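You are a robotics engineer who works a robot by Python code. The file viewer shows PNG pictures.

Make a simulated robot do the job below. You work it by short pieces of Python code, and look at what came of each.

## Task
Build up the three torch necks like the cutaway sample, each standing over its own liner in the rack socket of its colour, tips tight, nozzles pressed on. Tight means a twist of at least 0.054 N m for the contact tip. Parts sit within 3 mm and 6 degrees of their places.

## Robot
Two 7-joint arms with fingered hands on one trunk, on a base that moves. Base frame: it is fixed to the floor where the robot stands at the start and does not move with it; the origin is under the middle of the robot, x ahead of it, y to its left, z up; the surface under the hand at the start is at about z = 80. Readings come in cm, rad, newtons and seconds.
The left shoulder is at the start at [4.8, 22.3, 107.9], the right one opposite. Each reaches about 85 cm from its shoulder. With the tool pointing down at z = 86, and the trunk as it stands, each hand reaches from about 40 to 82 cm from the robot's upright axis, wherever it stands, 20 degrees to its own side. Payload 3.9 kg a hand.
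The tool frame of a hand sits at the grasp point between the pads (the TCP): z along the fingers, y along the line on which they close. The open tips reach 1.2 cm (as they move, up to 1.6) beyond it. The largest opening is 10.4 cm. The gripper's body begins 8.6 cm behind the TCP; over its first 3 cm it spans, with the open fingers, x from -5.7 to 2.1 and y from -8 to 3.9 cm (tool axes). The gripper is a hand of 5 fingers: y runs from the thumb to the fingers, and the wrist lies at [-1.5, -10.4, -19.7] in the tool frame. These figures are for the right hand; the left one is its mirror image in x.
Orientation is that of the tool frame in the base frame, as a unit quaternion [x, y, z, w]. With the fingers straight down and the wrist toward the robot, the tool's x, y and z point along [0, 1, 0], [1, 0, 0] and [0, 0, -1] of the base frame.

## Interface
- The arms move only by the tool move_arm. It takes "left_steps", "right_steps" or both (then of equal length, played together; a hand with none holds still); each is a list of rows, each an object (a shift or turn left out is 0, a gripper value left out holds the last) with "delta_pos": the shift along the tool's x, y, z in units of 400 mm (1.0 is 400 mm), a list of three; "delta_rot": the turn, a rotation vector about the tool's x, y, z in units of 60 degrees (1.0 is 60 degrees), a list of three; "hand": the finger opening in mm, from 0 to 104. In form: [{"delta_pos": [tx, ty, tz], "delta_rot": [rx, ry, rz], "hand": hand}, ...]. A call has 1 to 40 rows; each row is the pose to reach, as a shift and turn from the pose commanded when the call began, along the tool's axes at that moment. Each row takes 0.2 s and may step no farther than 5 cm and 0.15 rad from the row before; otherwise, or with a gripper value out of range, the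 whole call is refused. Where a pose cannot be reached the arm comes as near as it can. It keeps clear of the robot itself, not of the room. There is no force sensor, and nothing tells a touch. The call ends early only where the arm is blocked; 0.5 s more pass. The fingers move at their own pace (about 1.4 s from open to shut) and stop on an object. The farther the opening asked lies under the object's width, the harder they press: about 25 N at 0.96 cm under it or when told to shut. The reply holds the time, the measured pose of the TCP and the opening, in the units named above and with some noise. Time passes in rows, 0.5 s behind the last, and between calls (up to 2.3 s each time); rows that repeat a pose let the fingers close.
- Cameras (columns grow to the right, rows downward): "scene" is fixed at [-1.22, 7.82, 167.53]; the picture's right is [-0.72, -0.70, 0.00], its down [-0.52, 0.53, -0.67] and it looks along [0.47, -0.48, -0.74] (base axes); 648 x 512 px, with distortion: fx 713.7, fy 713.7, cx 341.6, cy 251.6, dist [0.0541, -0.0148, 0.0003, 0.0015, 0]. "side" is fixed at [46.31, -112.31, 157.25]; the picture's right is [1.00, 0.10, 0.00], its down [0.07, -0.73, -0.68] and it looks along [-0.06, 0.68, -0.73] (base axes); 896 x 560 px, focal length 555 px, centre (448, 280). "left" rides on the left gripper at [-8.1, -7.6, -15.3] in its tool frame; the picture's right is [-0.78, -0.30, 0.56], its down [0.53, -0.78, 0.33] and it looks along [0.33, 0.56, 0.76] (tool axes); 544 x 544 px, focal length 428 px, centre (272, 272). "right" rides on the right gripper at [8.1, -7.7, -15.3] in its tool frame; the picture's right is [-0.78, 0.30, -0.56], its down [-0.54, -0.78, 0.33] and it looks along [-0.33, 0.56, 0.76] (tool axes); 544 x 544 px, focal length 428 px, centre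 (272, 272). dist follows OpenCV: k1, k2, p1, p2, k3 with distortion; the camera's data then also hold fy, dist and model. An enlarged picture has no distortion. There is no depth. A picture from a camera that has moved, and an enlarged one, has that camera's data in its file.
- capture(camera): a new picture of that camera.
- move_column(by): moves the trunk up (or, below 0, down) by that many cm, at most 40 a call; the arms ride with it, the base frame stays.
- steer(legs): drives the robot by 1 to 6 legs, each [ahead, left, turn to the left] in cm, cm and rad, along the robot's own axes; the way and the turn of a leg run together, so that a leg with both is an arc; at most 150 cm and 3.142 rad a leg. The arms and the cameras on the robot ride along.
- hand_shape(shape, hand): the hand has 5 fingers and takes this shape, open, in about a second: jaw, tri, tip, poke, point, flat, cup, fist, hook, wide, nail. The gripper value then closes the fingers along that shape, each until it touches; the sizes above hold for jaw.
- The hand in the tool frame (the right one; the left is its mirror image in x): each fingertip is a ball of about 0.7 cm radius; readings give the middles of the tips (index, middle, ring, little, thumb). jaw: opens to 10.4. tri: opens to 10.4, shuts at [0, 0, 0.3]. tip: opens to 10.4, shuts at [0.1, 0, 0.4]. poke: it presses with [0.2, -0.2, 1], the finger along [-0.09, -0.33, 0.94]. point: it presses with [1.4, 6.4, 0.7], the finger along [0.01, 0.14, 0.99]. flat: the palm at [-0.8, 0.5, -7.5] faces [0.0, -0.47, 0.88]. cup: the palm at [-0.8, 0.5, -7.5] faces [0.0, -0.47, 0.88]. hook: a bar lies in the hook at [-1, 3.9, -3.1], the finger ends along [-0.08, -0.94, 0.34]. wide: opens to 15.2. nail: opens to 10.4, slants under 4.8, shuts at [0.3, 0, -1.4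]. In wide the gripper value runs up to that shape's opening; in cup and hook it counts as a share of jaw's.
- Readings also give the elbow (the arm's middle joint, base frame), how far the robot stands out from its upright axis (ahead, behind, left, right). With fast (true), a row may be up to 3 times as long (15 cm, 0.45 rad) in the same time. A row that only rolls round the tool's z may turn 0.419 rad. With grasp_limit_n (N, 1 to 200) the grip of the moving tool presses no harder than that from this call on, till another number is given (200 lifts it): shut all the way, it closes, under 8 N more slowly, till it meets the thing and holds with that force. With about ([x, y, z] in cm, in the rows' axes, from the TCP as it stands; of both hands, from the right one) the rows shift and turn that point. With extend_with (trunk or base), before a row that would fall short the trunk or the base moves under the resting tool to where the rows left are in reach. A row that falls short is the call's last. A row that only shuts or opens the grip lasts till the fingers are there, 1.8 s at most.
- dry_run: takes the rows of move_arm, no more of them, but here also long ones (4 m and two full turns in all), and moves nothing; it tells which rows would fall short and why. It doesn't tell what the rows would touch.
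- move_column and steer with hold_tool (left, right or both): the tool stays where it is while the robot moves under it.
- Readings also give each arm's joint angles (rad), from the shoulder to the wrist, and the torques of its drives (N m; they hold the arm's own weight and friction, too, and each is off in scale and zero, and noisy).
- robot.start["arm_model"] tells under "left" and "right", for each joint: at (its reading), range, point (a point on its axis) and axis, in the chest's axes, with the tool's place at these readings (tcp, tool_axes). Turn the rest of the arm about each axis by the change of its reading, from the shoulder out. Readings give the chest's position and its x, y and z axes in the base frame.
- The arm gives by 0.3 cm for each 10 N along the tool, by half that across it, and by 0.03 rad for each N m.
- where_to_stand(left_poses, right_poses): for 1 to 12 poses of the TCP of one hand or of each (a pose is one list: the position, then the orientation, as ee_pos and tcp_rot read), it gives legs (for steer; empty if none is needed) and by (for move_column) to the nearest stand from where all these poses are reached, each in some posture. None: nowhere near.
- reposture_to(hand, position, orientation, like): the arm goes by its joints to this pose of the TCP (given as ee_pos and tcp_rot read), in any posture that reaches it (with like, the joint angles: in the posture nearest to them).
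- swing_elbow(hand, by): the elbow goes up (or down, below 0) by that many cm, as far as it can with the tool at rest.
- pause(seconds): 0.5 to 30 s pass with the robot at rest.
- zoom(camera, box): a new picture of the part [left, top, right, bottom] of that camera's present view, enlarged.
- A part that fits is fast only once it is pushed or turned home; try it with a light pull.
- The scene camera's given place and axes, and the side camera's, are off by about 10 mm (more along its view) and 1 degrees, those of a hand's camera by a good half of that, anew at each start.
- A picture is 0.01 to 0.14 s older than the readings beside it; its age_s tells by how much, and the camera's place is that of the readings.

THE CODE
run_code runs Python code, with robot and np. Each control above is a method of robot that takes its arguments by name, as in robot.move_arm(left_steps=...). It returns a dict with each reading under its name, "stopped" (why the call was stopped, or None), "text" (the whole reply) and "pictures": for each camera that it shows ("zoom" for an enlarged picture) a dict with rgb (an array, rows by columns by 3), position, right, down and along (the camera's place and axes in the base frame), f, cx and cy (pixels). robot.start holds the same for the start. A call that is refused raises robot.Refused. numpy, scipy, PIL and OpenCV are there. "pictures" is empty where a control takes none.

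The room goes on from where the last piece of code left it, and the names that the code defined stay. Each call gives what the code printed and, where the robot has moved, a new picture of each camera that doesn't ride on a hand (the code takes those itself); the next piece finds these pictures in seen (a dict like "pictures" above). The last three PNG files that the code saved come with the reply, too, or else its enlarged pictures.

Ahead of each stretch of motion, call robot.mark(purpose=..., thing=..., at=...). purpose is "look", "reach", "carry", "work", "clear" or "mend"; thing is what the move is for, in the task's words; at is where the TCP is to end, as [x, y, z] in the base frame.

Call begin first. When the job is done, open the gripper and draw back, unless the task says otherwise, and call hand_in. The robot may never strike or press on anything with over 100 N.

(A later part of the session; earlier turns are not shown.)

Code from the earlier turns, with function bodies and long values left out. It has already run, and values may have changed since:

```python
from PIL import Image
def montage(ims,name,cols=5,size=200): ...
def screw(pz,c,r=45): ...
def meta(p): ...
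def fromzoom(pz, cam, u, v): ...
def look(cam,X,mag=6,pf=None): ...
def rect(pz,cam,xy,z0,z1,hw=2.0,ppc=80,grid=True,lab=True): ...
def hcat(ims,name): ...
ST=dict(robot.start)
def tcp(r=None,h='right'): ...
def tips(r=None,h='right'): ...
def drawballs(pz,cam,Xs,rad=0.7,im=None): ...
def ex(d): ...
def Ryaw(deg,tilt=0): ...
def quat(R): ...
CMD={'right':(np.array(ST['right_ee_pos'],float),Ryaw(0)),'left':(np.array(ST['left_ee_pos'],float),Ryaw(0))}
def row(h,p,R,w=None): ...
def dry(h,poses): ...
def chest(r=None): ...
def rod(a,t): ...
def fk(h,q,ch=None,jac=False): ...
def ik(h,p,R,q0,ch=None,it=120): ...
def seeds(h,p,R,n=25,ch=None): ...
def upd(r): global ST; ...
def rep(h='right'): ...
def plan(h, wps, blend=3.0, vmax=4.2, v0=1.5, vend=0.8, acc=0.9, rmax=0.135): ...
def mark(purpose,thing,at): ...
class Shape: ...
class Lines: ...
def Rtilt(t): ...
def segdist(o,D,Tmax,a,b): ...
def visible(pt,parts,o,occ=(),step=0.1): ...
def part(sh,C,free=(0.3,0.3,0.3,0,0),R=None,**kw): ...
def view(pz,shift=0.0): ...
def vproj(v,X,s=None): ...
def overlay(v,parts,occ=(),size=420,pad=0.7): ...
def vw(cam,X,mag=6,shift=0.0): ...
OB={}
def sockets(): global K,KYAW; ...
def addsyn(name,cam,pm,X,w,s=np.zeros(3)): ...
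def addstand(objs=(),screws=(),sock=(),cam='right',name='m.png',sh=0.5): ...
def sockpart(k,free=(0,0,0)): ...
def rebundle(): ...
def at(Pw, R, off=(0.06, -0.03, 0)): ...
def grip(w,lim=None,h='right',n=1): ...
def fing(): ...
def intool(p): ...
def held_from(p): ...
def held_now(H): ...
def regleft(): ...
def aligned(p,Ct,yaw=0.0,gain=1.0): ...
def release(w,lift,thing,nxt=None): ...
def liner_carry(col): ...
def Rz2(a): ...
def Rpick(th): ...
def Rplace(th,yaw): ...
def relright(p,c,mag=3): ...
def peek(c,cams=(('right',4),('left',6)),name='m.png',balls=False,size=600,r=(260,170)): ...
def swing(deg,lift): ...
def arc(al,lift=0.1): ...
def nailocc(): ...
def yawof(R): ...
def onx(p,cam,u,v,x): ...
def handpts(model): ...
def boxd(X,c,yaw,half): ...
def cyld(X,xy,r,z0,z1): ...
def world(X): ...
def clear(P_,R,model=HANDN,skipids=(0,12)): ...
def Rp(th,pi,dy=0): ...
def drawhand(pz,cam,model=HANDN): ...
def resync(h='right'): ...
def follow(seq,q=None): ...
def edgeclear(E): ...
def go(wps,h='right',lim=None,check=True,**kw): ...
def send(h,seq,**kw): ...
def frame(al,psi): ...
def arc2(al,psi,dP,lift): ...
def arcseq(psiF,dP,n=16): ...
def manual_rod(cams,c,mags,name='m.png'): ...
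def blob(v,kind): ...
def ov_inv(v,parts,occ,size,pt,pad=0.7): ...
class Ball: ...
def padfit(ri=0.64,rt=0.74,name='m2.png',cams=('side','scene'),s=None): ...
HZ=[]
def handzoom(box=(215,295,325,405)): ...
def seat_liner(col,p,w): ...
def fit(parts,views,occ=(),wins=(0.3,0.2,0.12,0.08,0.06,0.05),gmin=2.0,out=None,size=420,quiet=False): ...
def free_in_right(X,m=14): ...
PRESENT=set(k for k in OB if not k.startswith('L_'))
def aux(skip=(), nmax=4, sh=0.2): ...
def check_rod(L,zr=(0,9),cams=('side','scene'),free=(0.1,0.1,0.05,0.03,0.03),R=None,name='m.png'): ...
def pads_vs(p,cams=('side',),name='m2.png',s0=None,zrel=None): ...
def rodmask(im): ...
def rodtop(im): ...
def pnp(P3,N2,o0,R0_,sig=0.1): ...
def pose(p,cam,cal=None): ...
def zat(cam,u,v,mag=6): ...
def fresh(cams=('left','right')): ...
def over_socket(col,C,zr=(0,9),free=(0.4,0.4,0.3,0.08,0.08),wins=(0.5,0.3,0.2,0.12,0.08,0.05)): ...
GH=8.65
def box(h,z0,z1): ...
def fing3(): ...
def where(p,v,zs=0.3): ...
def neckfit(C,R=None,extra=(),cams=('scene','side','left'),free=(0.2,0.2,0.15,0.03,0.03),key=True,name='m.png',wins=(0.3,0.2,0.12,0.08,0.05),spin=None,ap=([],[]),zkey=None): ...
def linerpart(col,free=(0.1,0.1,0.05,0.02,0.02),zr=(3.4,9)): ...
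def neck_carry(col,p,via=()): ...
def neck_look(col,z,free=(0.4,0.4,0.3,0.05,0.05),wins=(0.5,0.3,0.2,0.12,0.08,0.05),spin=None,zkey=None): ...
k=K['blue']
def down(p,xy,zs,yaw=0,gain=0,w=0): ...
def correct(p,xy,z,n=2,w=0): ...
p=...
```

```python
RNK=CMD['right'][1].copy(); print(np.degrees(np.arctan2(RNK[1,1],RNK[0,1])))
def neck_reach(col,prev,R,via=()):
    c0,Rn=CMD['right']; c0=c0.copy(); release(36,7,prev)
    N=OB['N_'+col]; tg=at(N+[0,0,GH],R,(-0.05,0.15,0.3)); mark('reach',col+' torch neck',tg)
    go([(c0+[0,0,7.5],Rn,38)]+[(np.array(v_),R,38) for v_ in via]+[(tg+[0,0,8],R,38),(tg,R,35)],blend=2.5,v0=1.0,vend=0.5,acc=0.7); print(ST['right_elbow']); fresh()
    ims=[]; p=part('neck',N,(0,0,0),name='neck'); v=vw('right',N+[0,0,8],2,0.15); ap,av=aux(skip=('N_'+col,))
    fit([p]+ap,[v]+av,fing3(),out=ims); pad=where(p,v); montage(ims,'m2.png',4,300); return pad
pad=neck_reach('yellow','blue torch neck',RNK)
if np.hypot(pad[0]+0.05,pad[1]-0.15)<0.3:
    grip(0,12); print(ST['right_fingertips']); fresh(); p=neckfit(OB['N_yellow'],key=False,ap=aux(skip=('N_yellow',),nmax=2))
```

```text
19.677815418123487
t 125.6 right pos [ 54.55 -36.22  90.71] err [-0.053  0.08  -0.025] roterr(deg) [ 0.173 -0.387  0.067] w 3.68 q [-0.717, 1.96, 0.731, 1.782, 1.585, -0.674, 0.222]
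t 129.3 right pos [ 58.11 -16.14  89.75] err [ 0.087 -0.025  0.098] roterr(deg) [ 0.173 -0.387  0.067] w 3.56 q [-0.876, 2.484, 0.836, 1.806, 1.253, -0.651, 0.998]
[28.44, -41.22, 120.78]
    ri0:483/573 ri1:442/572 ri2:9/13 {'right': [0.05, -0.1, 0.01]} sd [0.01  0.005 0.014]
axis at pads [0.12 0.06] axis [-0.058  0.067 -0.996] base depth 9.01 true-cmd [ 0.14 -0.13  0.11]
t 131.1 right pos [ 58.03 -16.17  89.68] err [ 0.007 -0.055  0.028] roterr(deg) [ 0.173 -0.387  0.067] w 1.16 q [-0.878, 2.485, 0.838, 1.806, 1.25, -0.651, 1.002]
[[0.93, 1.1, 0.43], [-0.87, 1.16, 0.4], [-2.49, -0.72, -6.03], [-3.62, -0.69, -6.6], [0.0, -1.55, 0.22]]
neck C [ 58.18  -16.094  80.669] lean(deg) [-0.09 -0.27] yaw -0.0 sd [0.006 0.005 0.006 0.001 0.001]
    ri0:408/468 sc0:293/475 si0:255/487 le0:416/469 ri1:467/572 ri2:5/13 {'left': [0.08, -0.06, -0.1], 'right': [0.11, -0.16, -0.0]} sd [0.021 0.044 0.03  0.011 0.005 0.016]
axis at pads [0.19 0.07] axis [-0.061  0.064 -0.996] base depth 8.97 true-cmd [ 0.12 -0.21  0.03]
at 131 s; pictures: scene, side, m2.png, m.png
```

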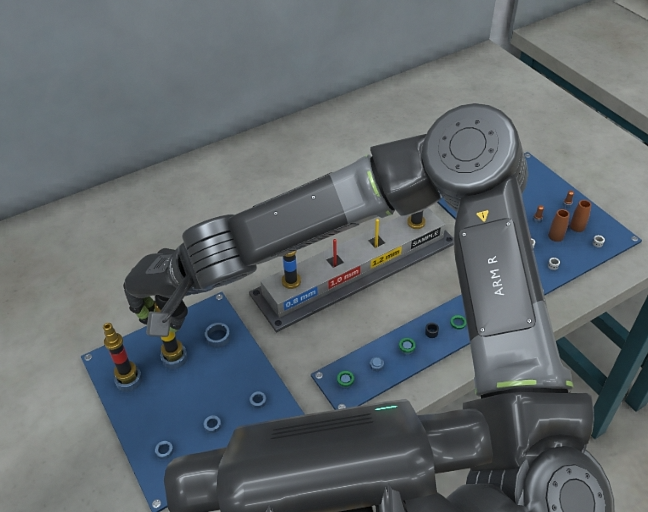

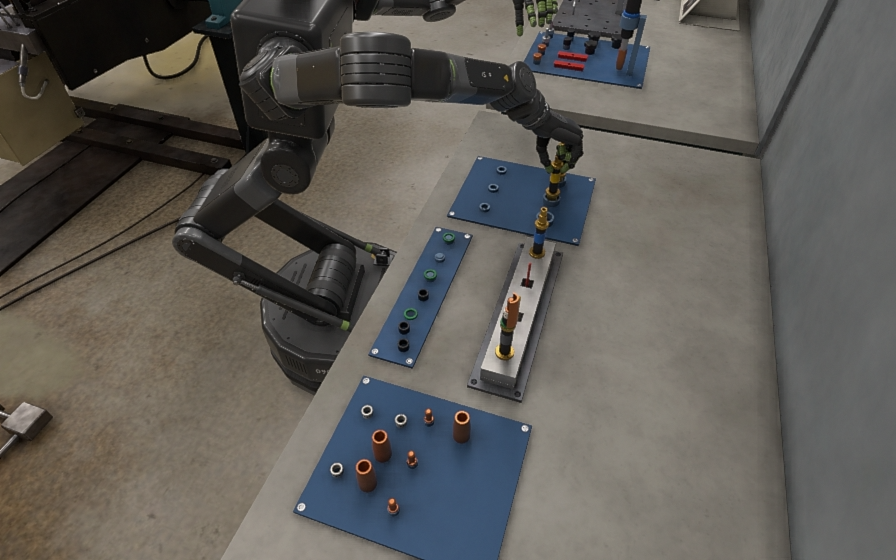

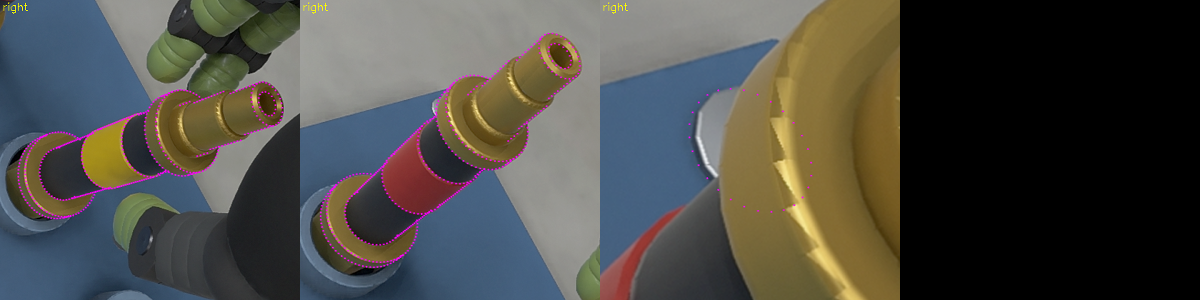

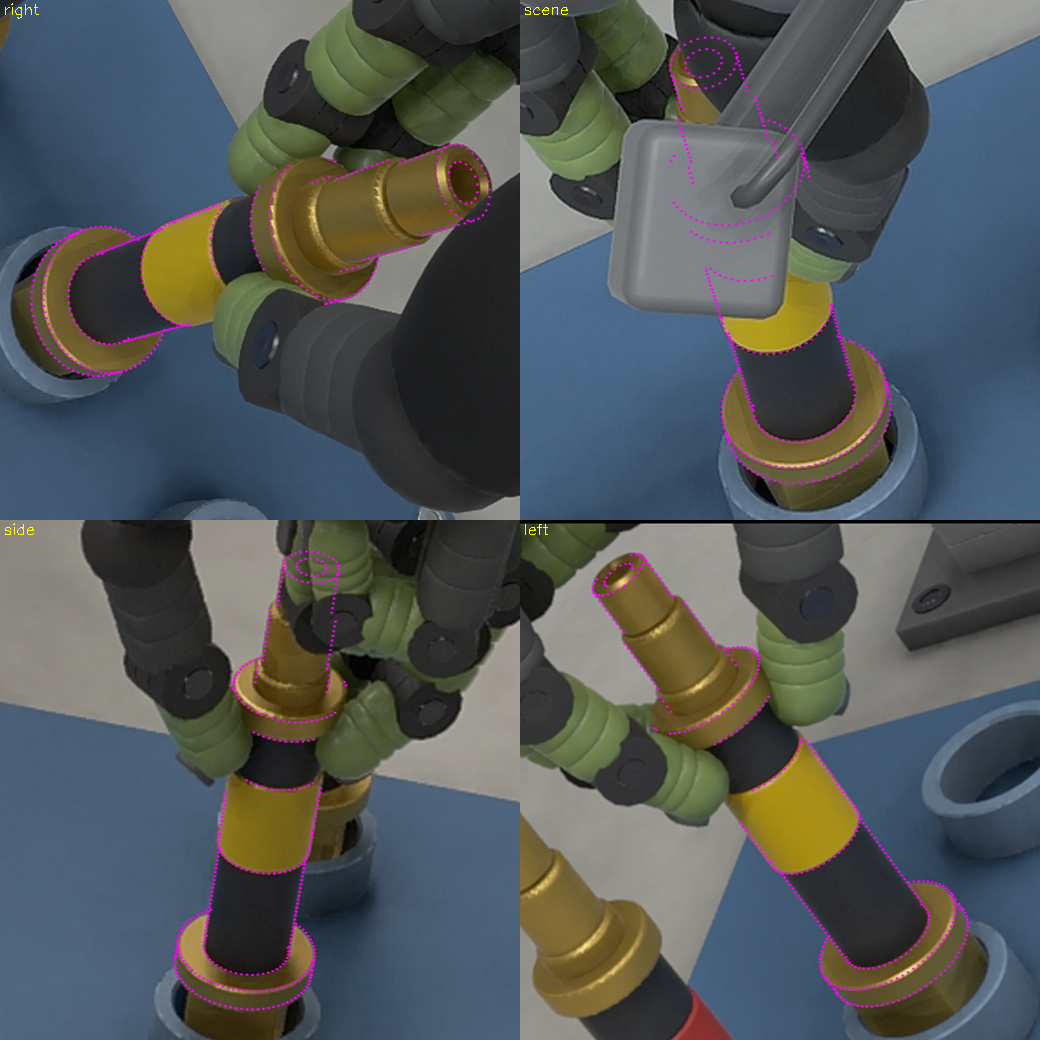

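```python
import inspect
a=robot.capture(camera='scene')['pictures']['scene']['rgb']; b=robot.capture(camera='side')['pictures']['side']['rgb']
Image.fromarray(a).resize((1296,1024),Image.BICUBIC).save('m.png'); Image.fromarray(b).resize((1344,840),Image.BICUBIC).save('m2.png')
print({k_:v.round(2).tolist() for k_,v in OB.items()}); print(K)
```

```text
{'N_blue': [56.69, -22.96, 80.71], 'N_yellow': [58.2, -16.12, 80.71], 'N_red': [59.7, -9.29, 80.72], 'L_blue': [45.53, -13.34, 80.77], 'L_yellow': [47.04, -6.48, 80.75], 'L_red': [44.01, -20.17, 80.77], 'samp': [49.57, -59.71, 81.95], 'R1': [37.52, -31.0, 81.57], 'R2': [35.19, -41.53, 81.57], 'R3': [32.87, -50.73, 80.77], 'I1': [34.52, -46.42, 80.76], 'I2': [32.27, -54.24, 80.76], 'I3': [32.78, -57.93, 80.75], 'D1': [29.34, -70.84, 80.76], 'D2': [34.71, -71.78, 80.75], 'D3': [26.99, -80.36, 80.76], 'T1': [38.85, -71.13, 80.76], 'T2': [37.34, -77.95, 80.74], 'T3': [35.84, -84.77, 80.73], 'Z1': [43.95, -72.81, 80.75], 'Z2': [32.87, -76.98, 80.75], 'Z3': [31.59, -81.47, 80.74]}
{'blue': array([ 54.751, -36.33 ,  84.352]), 'red': array([ 53.024, -44.129,  84.354]), 'yellow': array([ 51.296, -51.921,  84.352])}
at 131 s; pictures: m.png, m2.png
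```

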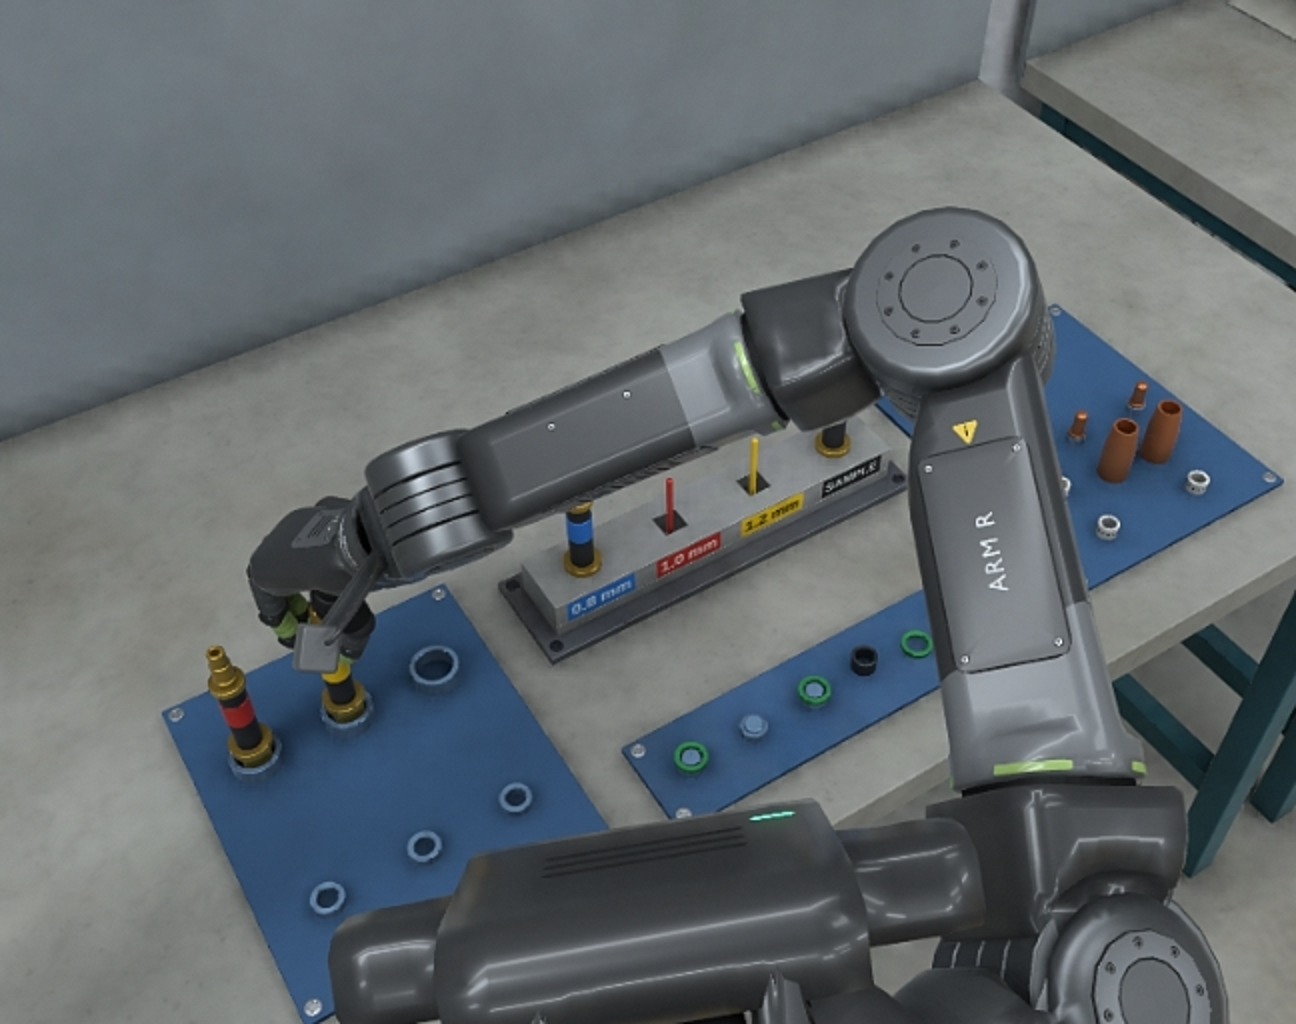

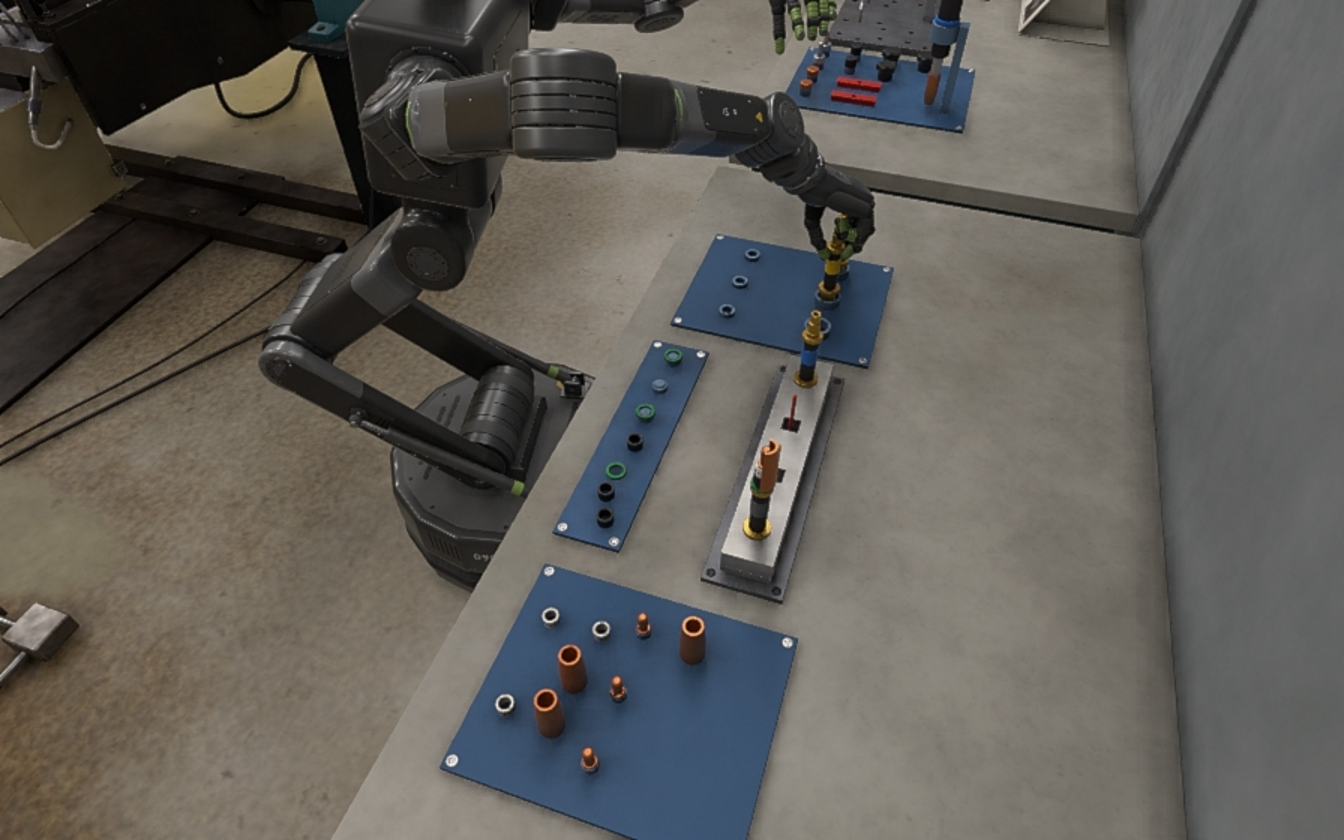

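```python
PRESENT.discard('N_yellow')
p=neck_carry('yellow',p,via=[(50,-29,91.0),(48.8,-42,91.5)])
```

```text
t 135.8 right pos [ 51.19 -51.97  98.85] err [ 0.037 -0.069 -0.083] roterr(deg) [ 0.133 -0.122 -0.017] w 1.12 q [-0.513, 1.754, 0.799, 1.449, 1.892, -1.049, -0.389]
[[1.03, 1.13, 0.38], [-0.88, 1.02, 0.37], [-2.46, -0.36, -6.62], [-3.72, -0.49, -7.13], [-0.04, -1.37, 0.19]]
neck C [ 51.032 -52.04   89.857] lean(deg) [0.45 1.11] yaw -0.0 sd [0.003 0.005 0.005 0.    0.001]
key C [ 51.032 -52.04   89.857] lean(deg) [0.45 1.11] yaw -10.7 sd [0.003]
liner C [ 51.326 -51.932  81.105] lean(deg) [0.04 0.13] yaw -0.0 sd [0.021 0.032 0.018 0.003 0.006]
    ri0:357/460 ri1:51/82 ri2:63/78 ri3:52/71 sc0:371/476 sc1:39/103 sc2:77/78 sc3:85/97 si0:263/455 si1:71/92 si2:37/78 si3:51/98 le0:320/453 le1:83/107 le2:62/78 le3:107/110 {'left': [-0.09, 0.25, 0.12], 'right': [-0.13, -0.01, 0.08]} sd [0.009 0.052 0.016 0.012 0.007 0.019]
axis at pads [0.1  0.05] axis [-0.045  0.074 -0.996] base depth 9.04 true-cmd [-0.09 -0.07 -0.  ]
base-socket [-0.264 -0.119  5.504] key yaw 1.82
liner top-socket [0.036 0.008 5.003]
at 136 s; pictures: scene, side, m.png
```

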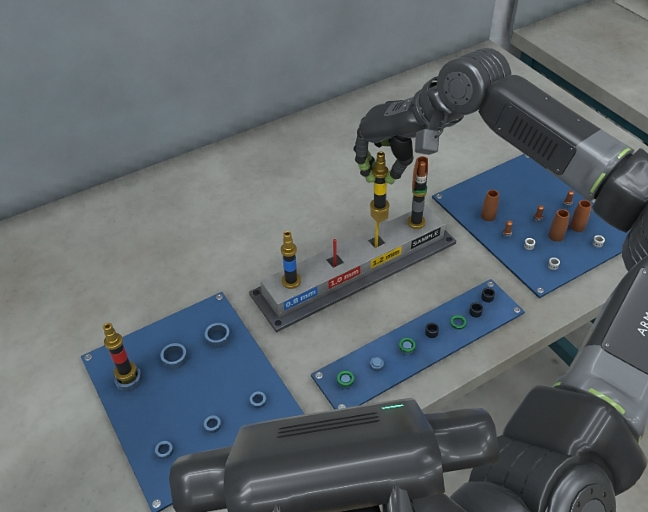

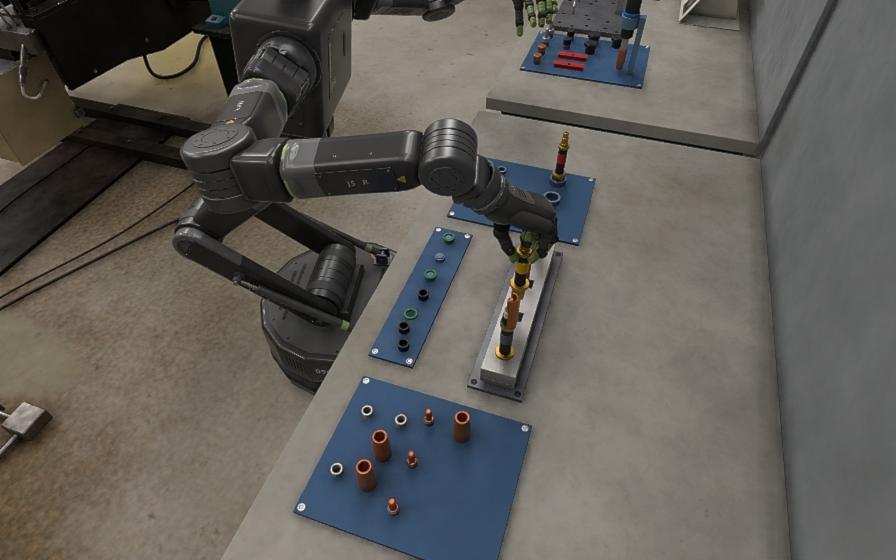

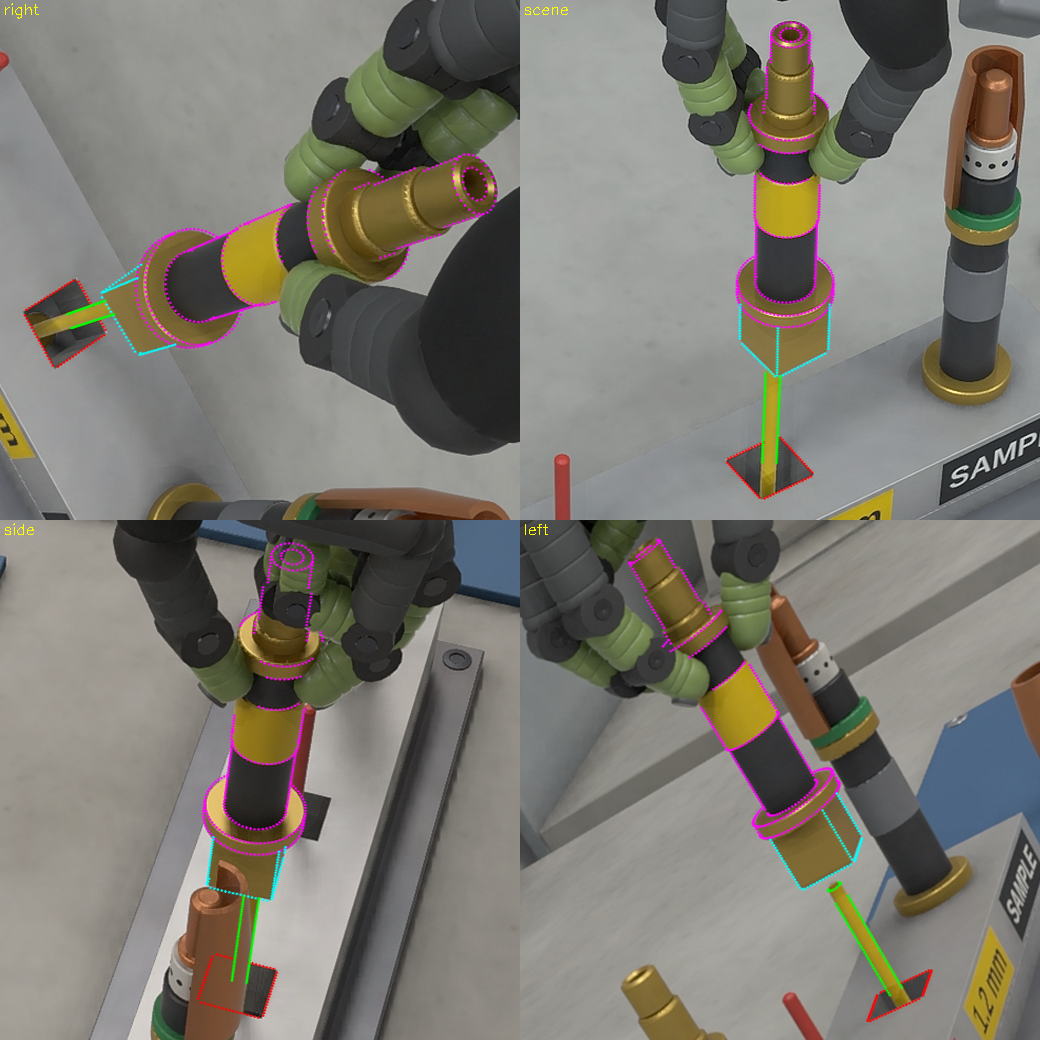

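```python
lt=p['ltop'].copy()
correct(p,lt[:2],89.6)
p=neck_look('yellow',89.6); print(p['C']-lt)
```

```text
t 136.6 right pos [ 51.1  -51.87  98.67] err [-0.28   0.081 -0.008] roterr(deg) [ 0.011 -0.198 -0.128] w 1.04 q [-0.511, 1.747, 0.794, 1.457, 1.876, -1.028, -0.349]
neck C [ 51.226 -51.885  89.609] lean(deg) [0.44 0.18] yaw -0.0 sd [0.003 0.005 0.005 0.    0.001]
key C [ 51.226 -51.885  89.609] lean(deg) [0.44 0.18] yaw -14.3 sd [0.003]
liner C [ 51.332 -51.948  81.096] lean(deg) [0.   0.31] yaw -0.0 sd [0.021 0.033 0.021 0.004 0.006]
    ri0:364/456 ri1:54/82 ri2:71/78 ri3:57/74 sc0:379/469 sc1:37/102 sc2:78/78 sc3:86/95 si0:289/461 si1:70/92 si2:37/78 si3:52/97 le0:327/455 le1:82/108 le2:58/78 le3:96/110 {'left': [-0.08, 0.22, 0.1], 'right': [-0.06, 0.04, -0.07]} sd [0.009 0.052 0.017 0.012 0.007 0.02 ]
axis at pads [-0.09  0.21] axis [-0.047  0.082 -0.996] base depth 8.97 true-cmd [-0.34  0.12 -0.08]
base-socket [-0.07   0.037  5.257] key yaw -1.76
liner top-socket [0.037 0.018 4.993]
[-0.106  0.029  0.254]
at 137 s; pictures: scene, side, m.png
```

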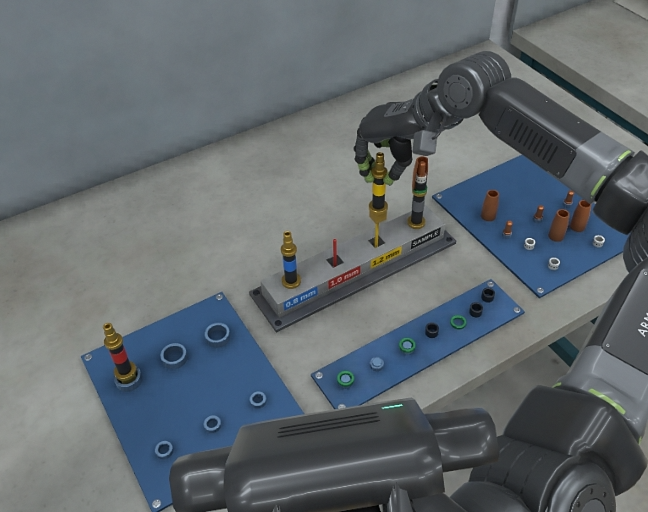

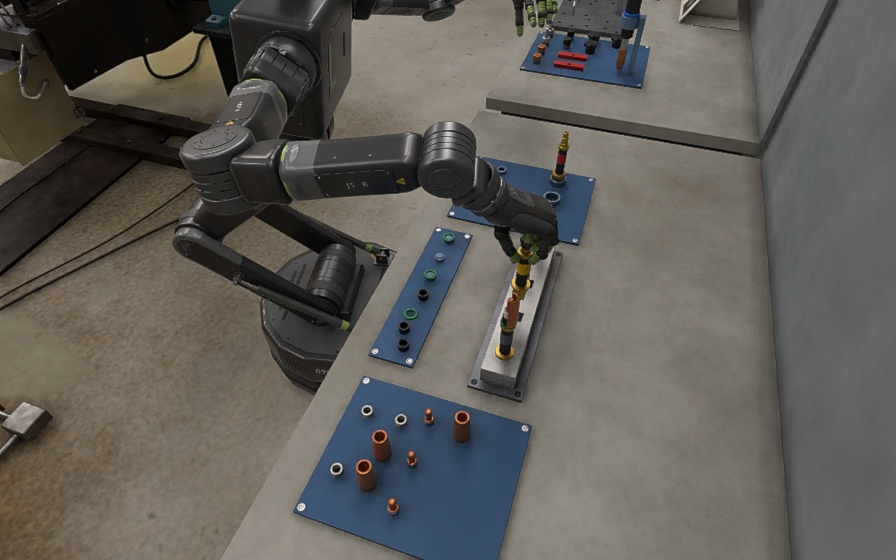

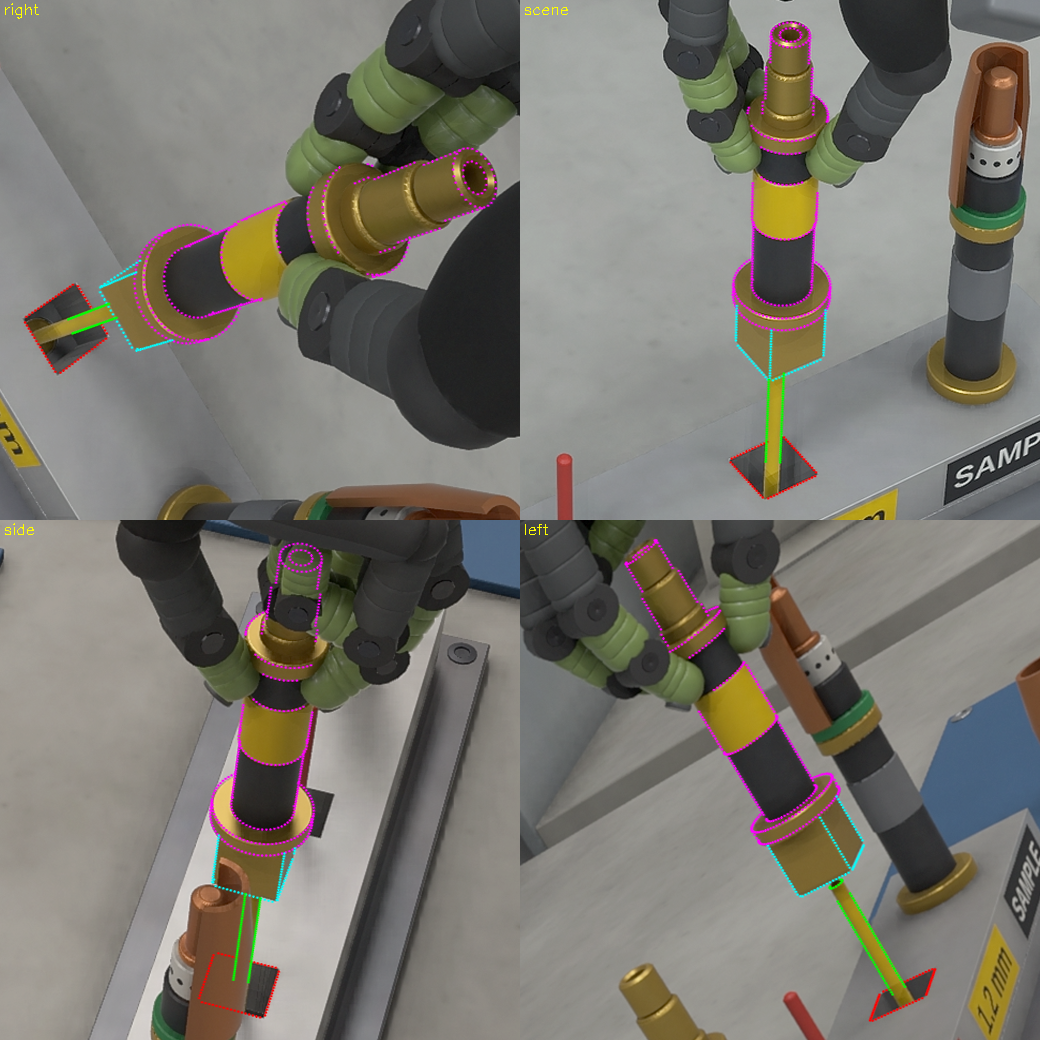

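```python
mark('work','yellow torch neck',CMD['right'][0]-[0,0,7.7])
down(p,lt[:2]-[0.02,0],[89.5,89.3,89.0,88.6,88.0],yaw=1.2,gain=0.6)
p=neck_look('yellow',88.0)
```

```text
t 138.0 right pos [ 51.44 -52.12  97.19] err [ 0.014 -0.126  0.12 ] roterr(deg) [ 0.169 -0.283 -0.326] w 1.02 q [-0.539, 1.737, 0.782, 1.456, 1.902, -0.991, -0.391]
neck C [ 51.382 -51.893  88.127] lean(deg) [ 0.32 -0.28] yaw 0.0 sd [0.003 0.005 0.005 0.    0.001]
key C [ 51.382 -51.893  88.127] lean(deg) [ 0.32 -0.28] yaw -14.4 sd [0.003]
liner C [ 51.31  -51.914  81.09 ] lean(deg) [ 0.19 -0.04] yaw 0.0 sd [0.029 0.049 0.05  0.005 0.01 ]
    ri0:354/463 ri1:61/82 ri2:74/78 ri3:46/47 sc0:367/476 sc1:52/102 sc2:78/78 sc3:51/64 si0:286/447 si1:54/91 si2:37/78 si3:21/63 le0:320/458 le1:78/108 le2:66/78 le3:79/81 {'left': [-0.07, 0.24, 0.1], 'right': [-0.06, 0.05, -0.05]} sd [0.009 0.054 0.018 0.013 0.007 0.021]
axis at pads [0.12 0.07] axis [-0.051  0.085 -0.995] base depth 8.98 true-cmd [-0.05 -0.07  0.07]
base-socket [0.086 0.028 3.774] key yaw -1.94
liner top-socket [0.041 0.001 4.988]
at 138 s; pictures: scene, side, m.png
```

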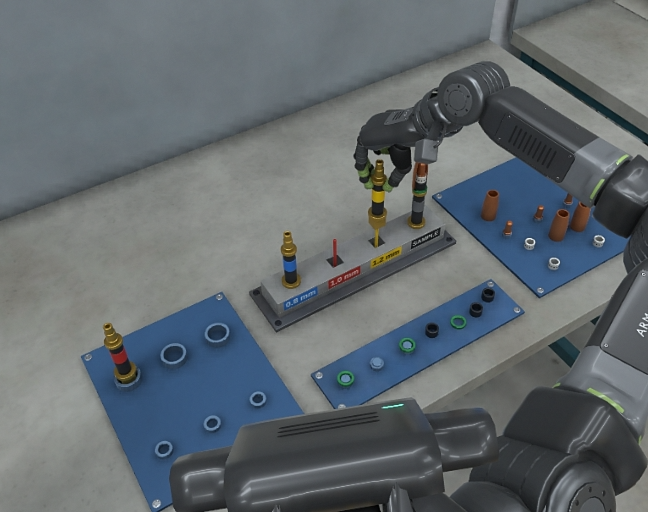

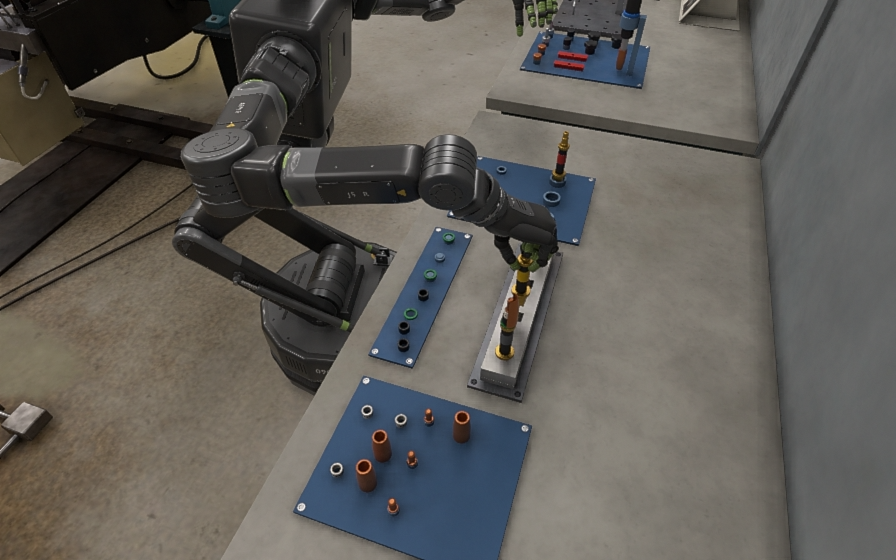

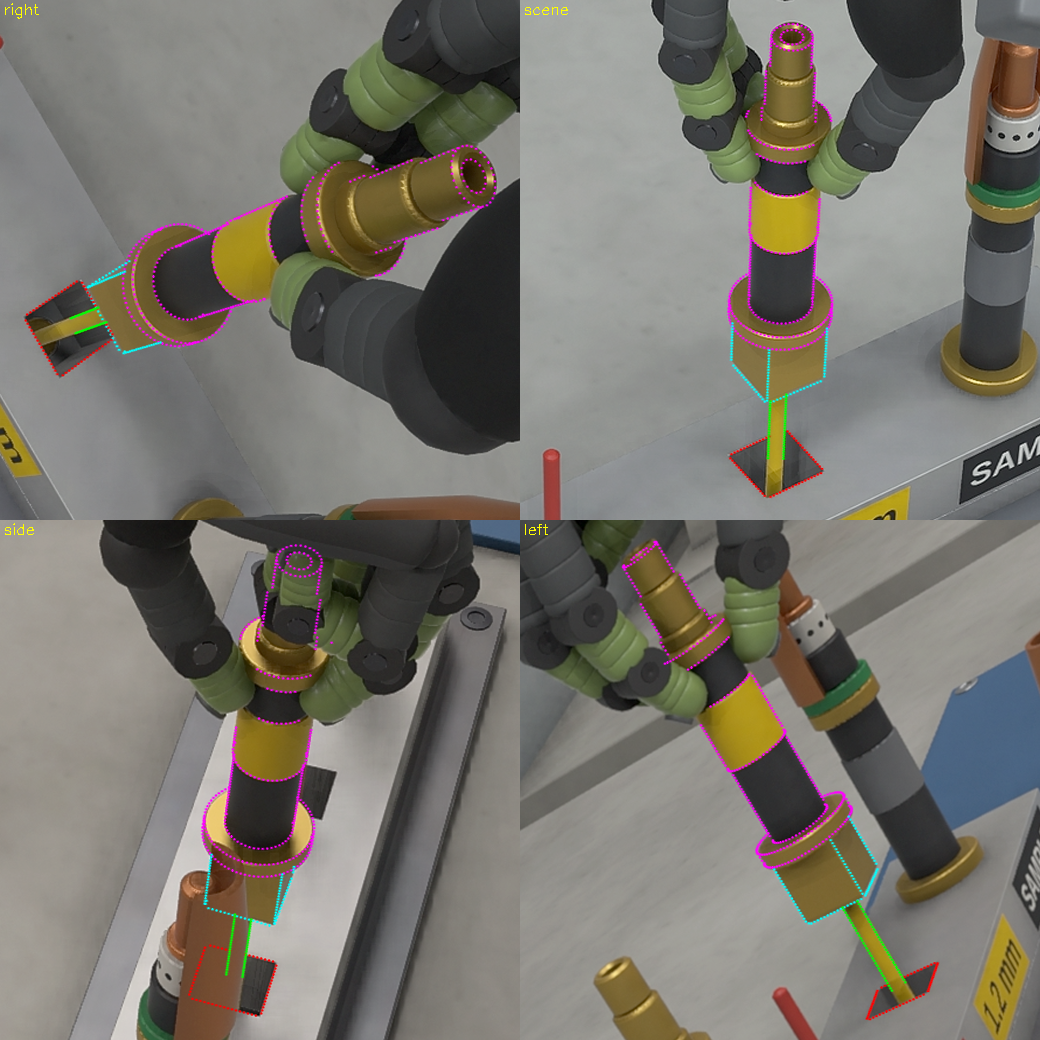

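```python
k=K['yellow']; C=p['C'].copy()
send('right',[aligned(p,[C[0]+(k[0]-C[0])*g,C[1]+(k[1]-C[1])*g,z],1.7*g,g)+(0,) for g,z in [(0.25,87.4),(0.55,86.3),(0.85,85.3),(1,84.75),(1,84.5)]]); fresh()
p=neck_look('yellow',84.5)
```

```text
t 139.5 right pos [ 51.25 -51.8   93.37] err [-0.042  0.178 -0.073] roterr(deg) [ 0.062 -0.151  0.028] w 1.08 q [-0.59, 1.709, 0.745, 1.478, 1.923, -0.908, -0.461]
neck C [ 51.24  -51.956  84.391] lean(deg) [-0.3   0.54] yaw 0.0 sd [0.003 0.005 0.006 0.001 0.001]
key C [ 51.24  -51.956  84.391] lean(deg) [-0.3   0.54] yaw -10.5 sd [0.004]
    ri0:395/459 ri1:56/82 ri2:19/39 sc0:355/474 sc1:47/102 sc2:45/45 si0:220/456 si1:33/90 si2:23/48 le0:335/452 le1:72/106 le2:19/49 {'left': [-0.07, 0.18, 0.11], 'right': [-0.06, 0.15, -0.06]} sd [0.01  0.06  0.021 0.014 0.007 0.02 ]
axis at pads [-0.19 -0.09] axis [-0.042  0.081 -0.996] base depth 8.89 true-cmd [-0.11  0.32 -0.13]
base-socket [-0.056 -0.034  0.039] key yaw 2.04
at 140 s; pictures: scene, side, m.png
```

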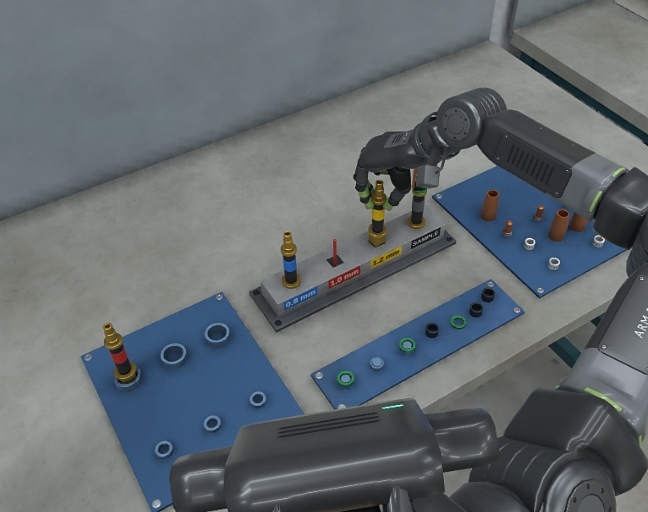

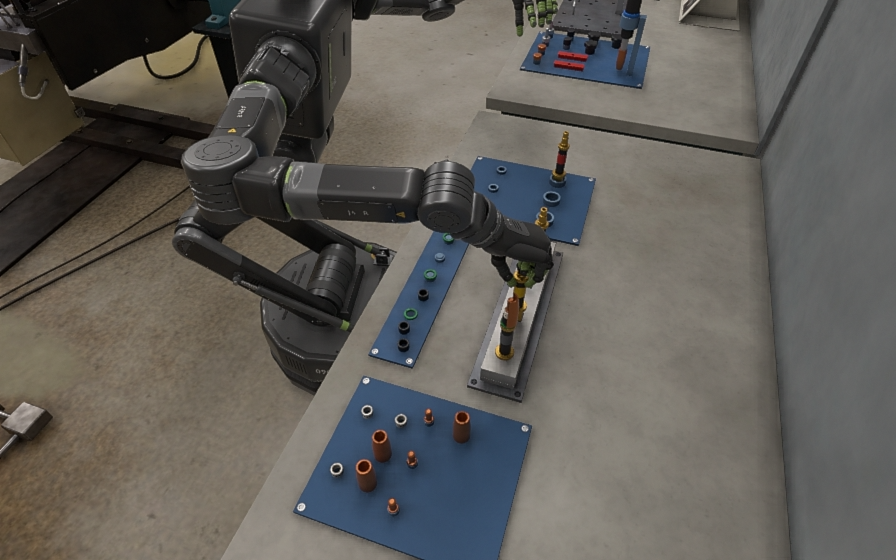

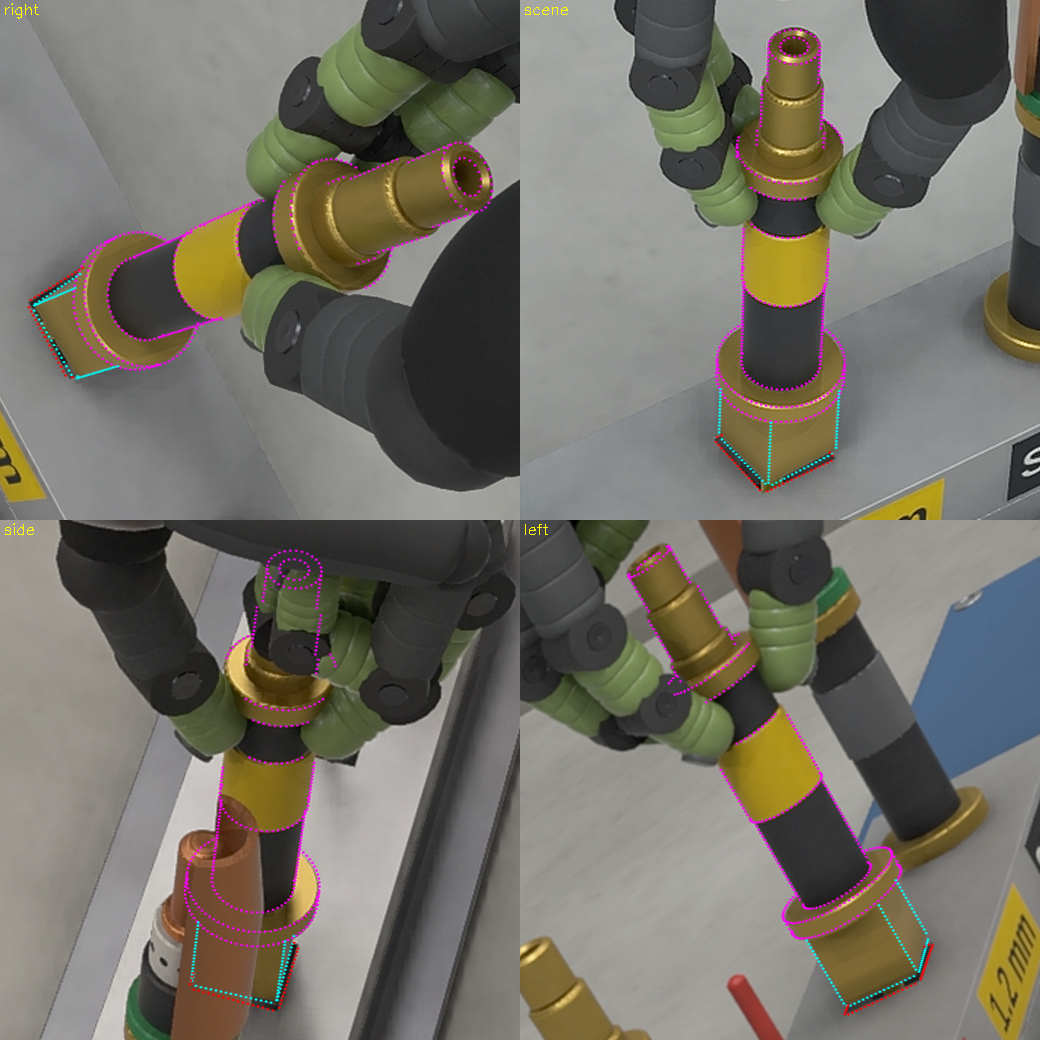

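```python
down(p,k[:2]+[-0.01,-0.01],[84.38,84.3,84.12,83.85],yaw=-1.0,gain=0.3)
p=neck_look('yellow',83.85,zkey=(0.6,3))
```

```text
t 140.9 right pos [ 51.28 -51.91  92.96] err [-0.071  0.07   0.058] roterr(deg) [-0.026  0.005  0.201] w 1.08 q [-0.595, 1.712, 0.737, 1.484, 1.911, -0.89, -0.438]
neck C [ 51.305 -51.891  83.948] lean(deg) [0.23 0.17] yaw -0.0 sd [0.004 0.007 0.006 0.001 0.001]
key C [ 51.305 -51.891  83.948] lean(deg) [0.23 0.17] yaw -11.4 sd [0.005]
    ri0:398/460 ri1:33/37 ri2:35/39 sc0:335/467 sc1:33/50 sc2:43/44 si0:224/451 si1:15/38 si2:18/51 le0:334/452 le1:24/53 le2:42/45 {'left': [-0.07, 0.16, 0.09], 'right': [-0.11, -0.04, -0.14]} sd [0.011 0.064 0.023 0.014 0.008 0.021]
axis at pads [0.03 0.16] axis [-0.048  0.084 -0.995] base depth 8.85 true-cmd [-0.18  0.03 -0.08]
base-socket [ 0.009  0.03  -0.404] key yaw 1.14
at 141 s; pictures: scene, side, m.png
```

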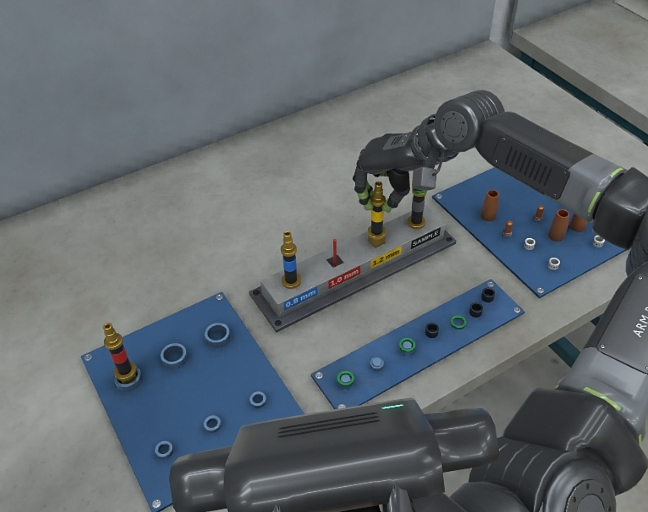

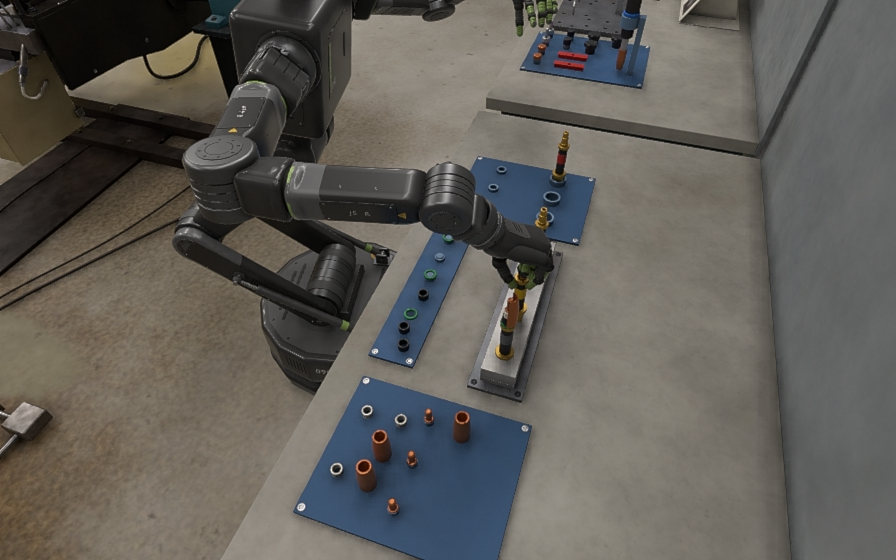

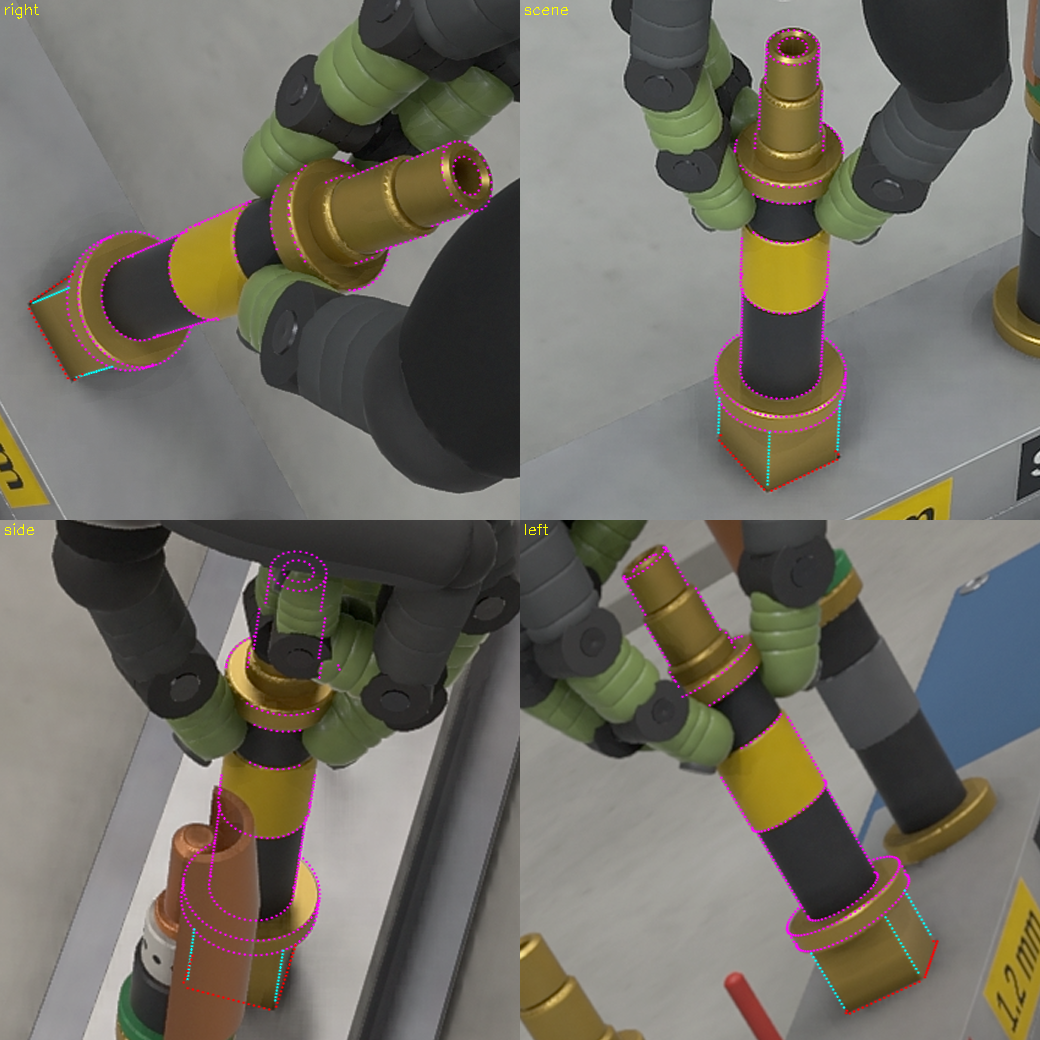

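```python
down(p,k[:2],[83.3,82.7,82.25,81.95,81.8],gain=0.7)
p=neckfit(np.array([k[0],k[1],81.97]),key=False)
print(p['C']-k)
```

```text
t 142.3 right pos [ 51.3  -51.81  90.95] err [-0.016  0.219  0.196] roterr(deg) [ 0.269 -0.258 -0.03 ] w 1.08 q [-0.63, 1.703, 0.714, 1.487, 1.93, -0.829, -0.461]
neck C [ 51.284 -51.901  82.003] lean(deg) [0.23 0.11] yaw -0.0 sd [0.006 0.008 0.006 0.001 0.001]
    ri0:403/459 sc0:334/472 si0:185/456 le0:294/452 {'left': [-0.05, 0.05, 0.08], 'right': [-0.02, -0.02, -0.08]} sd [0.013 0.075 0.026 0.015 0.009 0.022]
axis at pads [-0.05 -0.01] axis [-0.045  0.093 -0.995] base depth 8.82 true-cmd [-0.04  0.2   0.11]
[-0.012  0.02  -2.35 ]
at 142 s; pictures: scene, side, m.png
```

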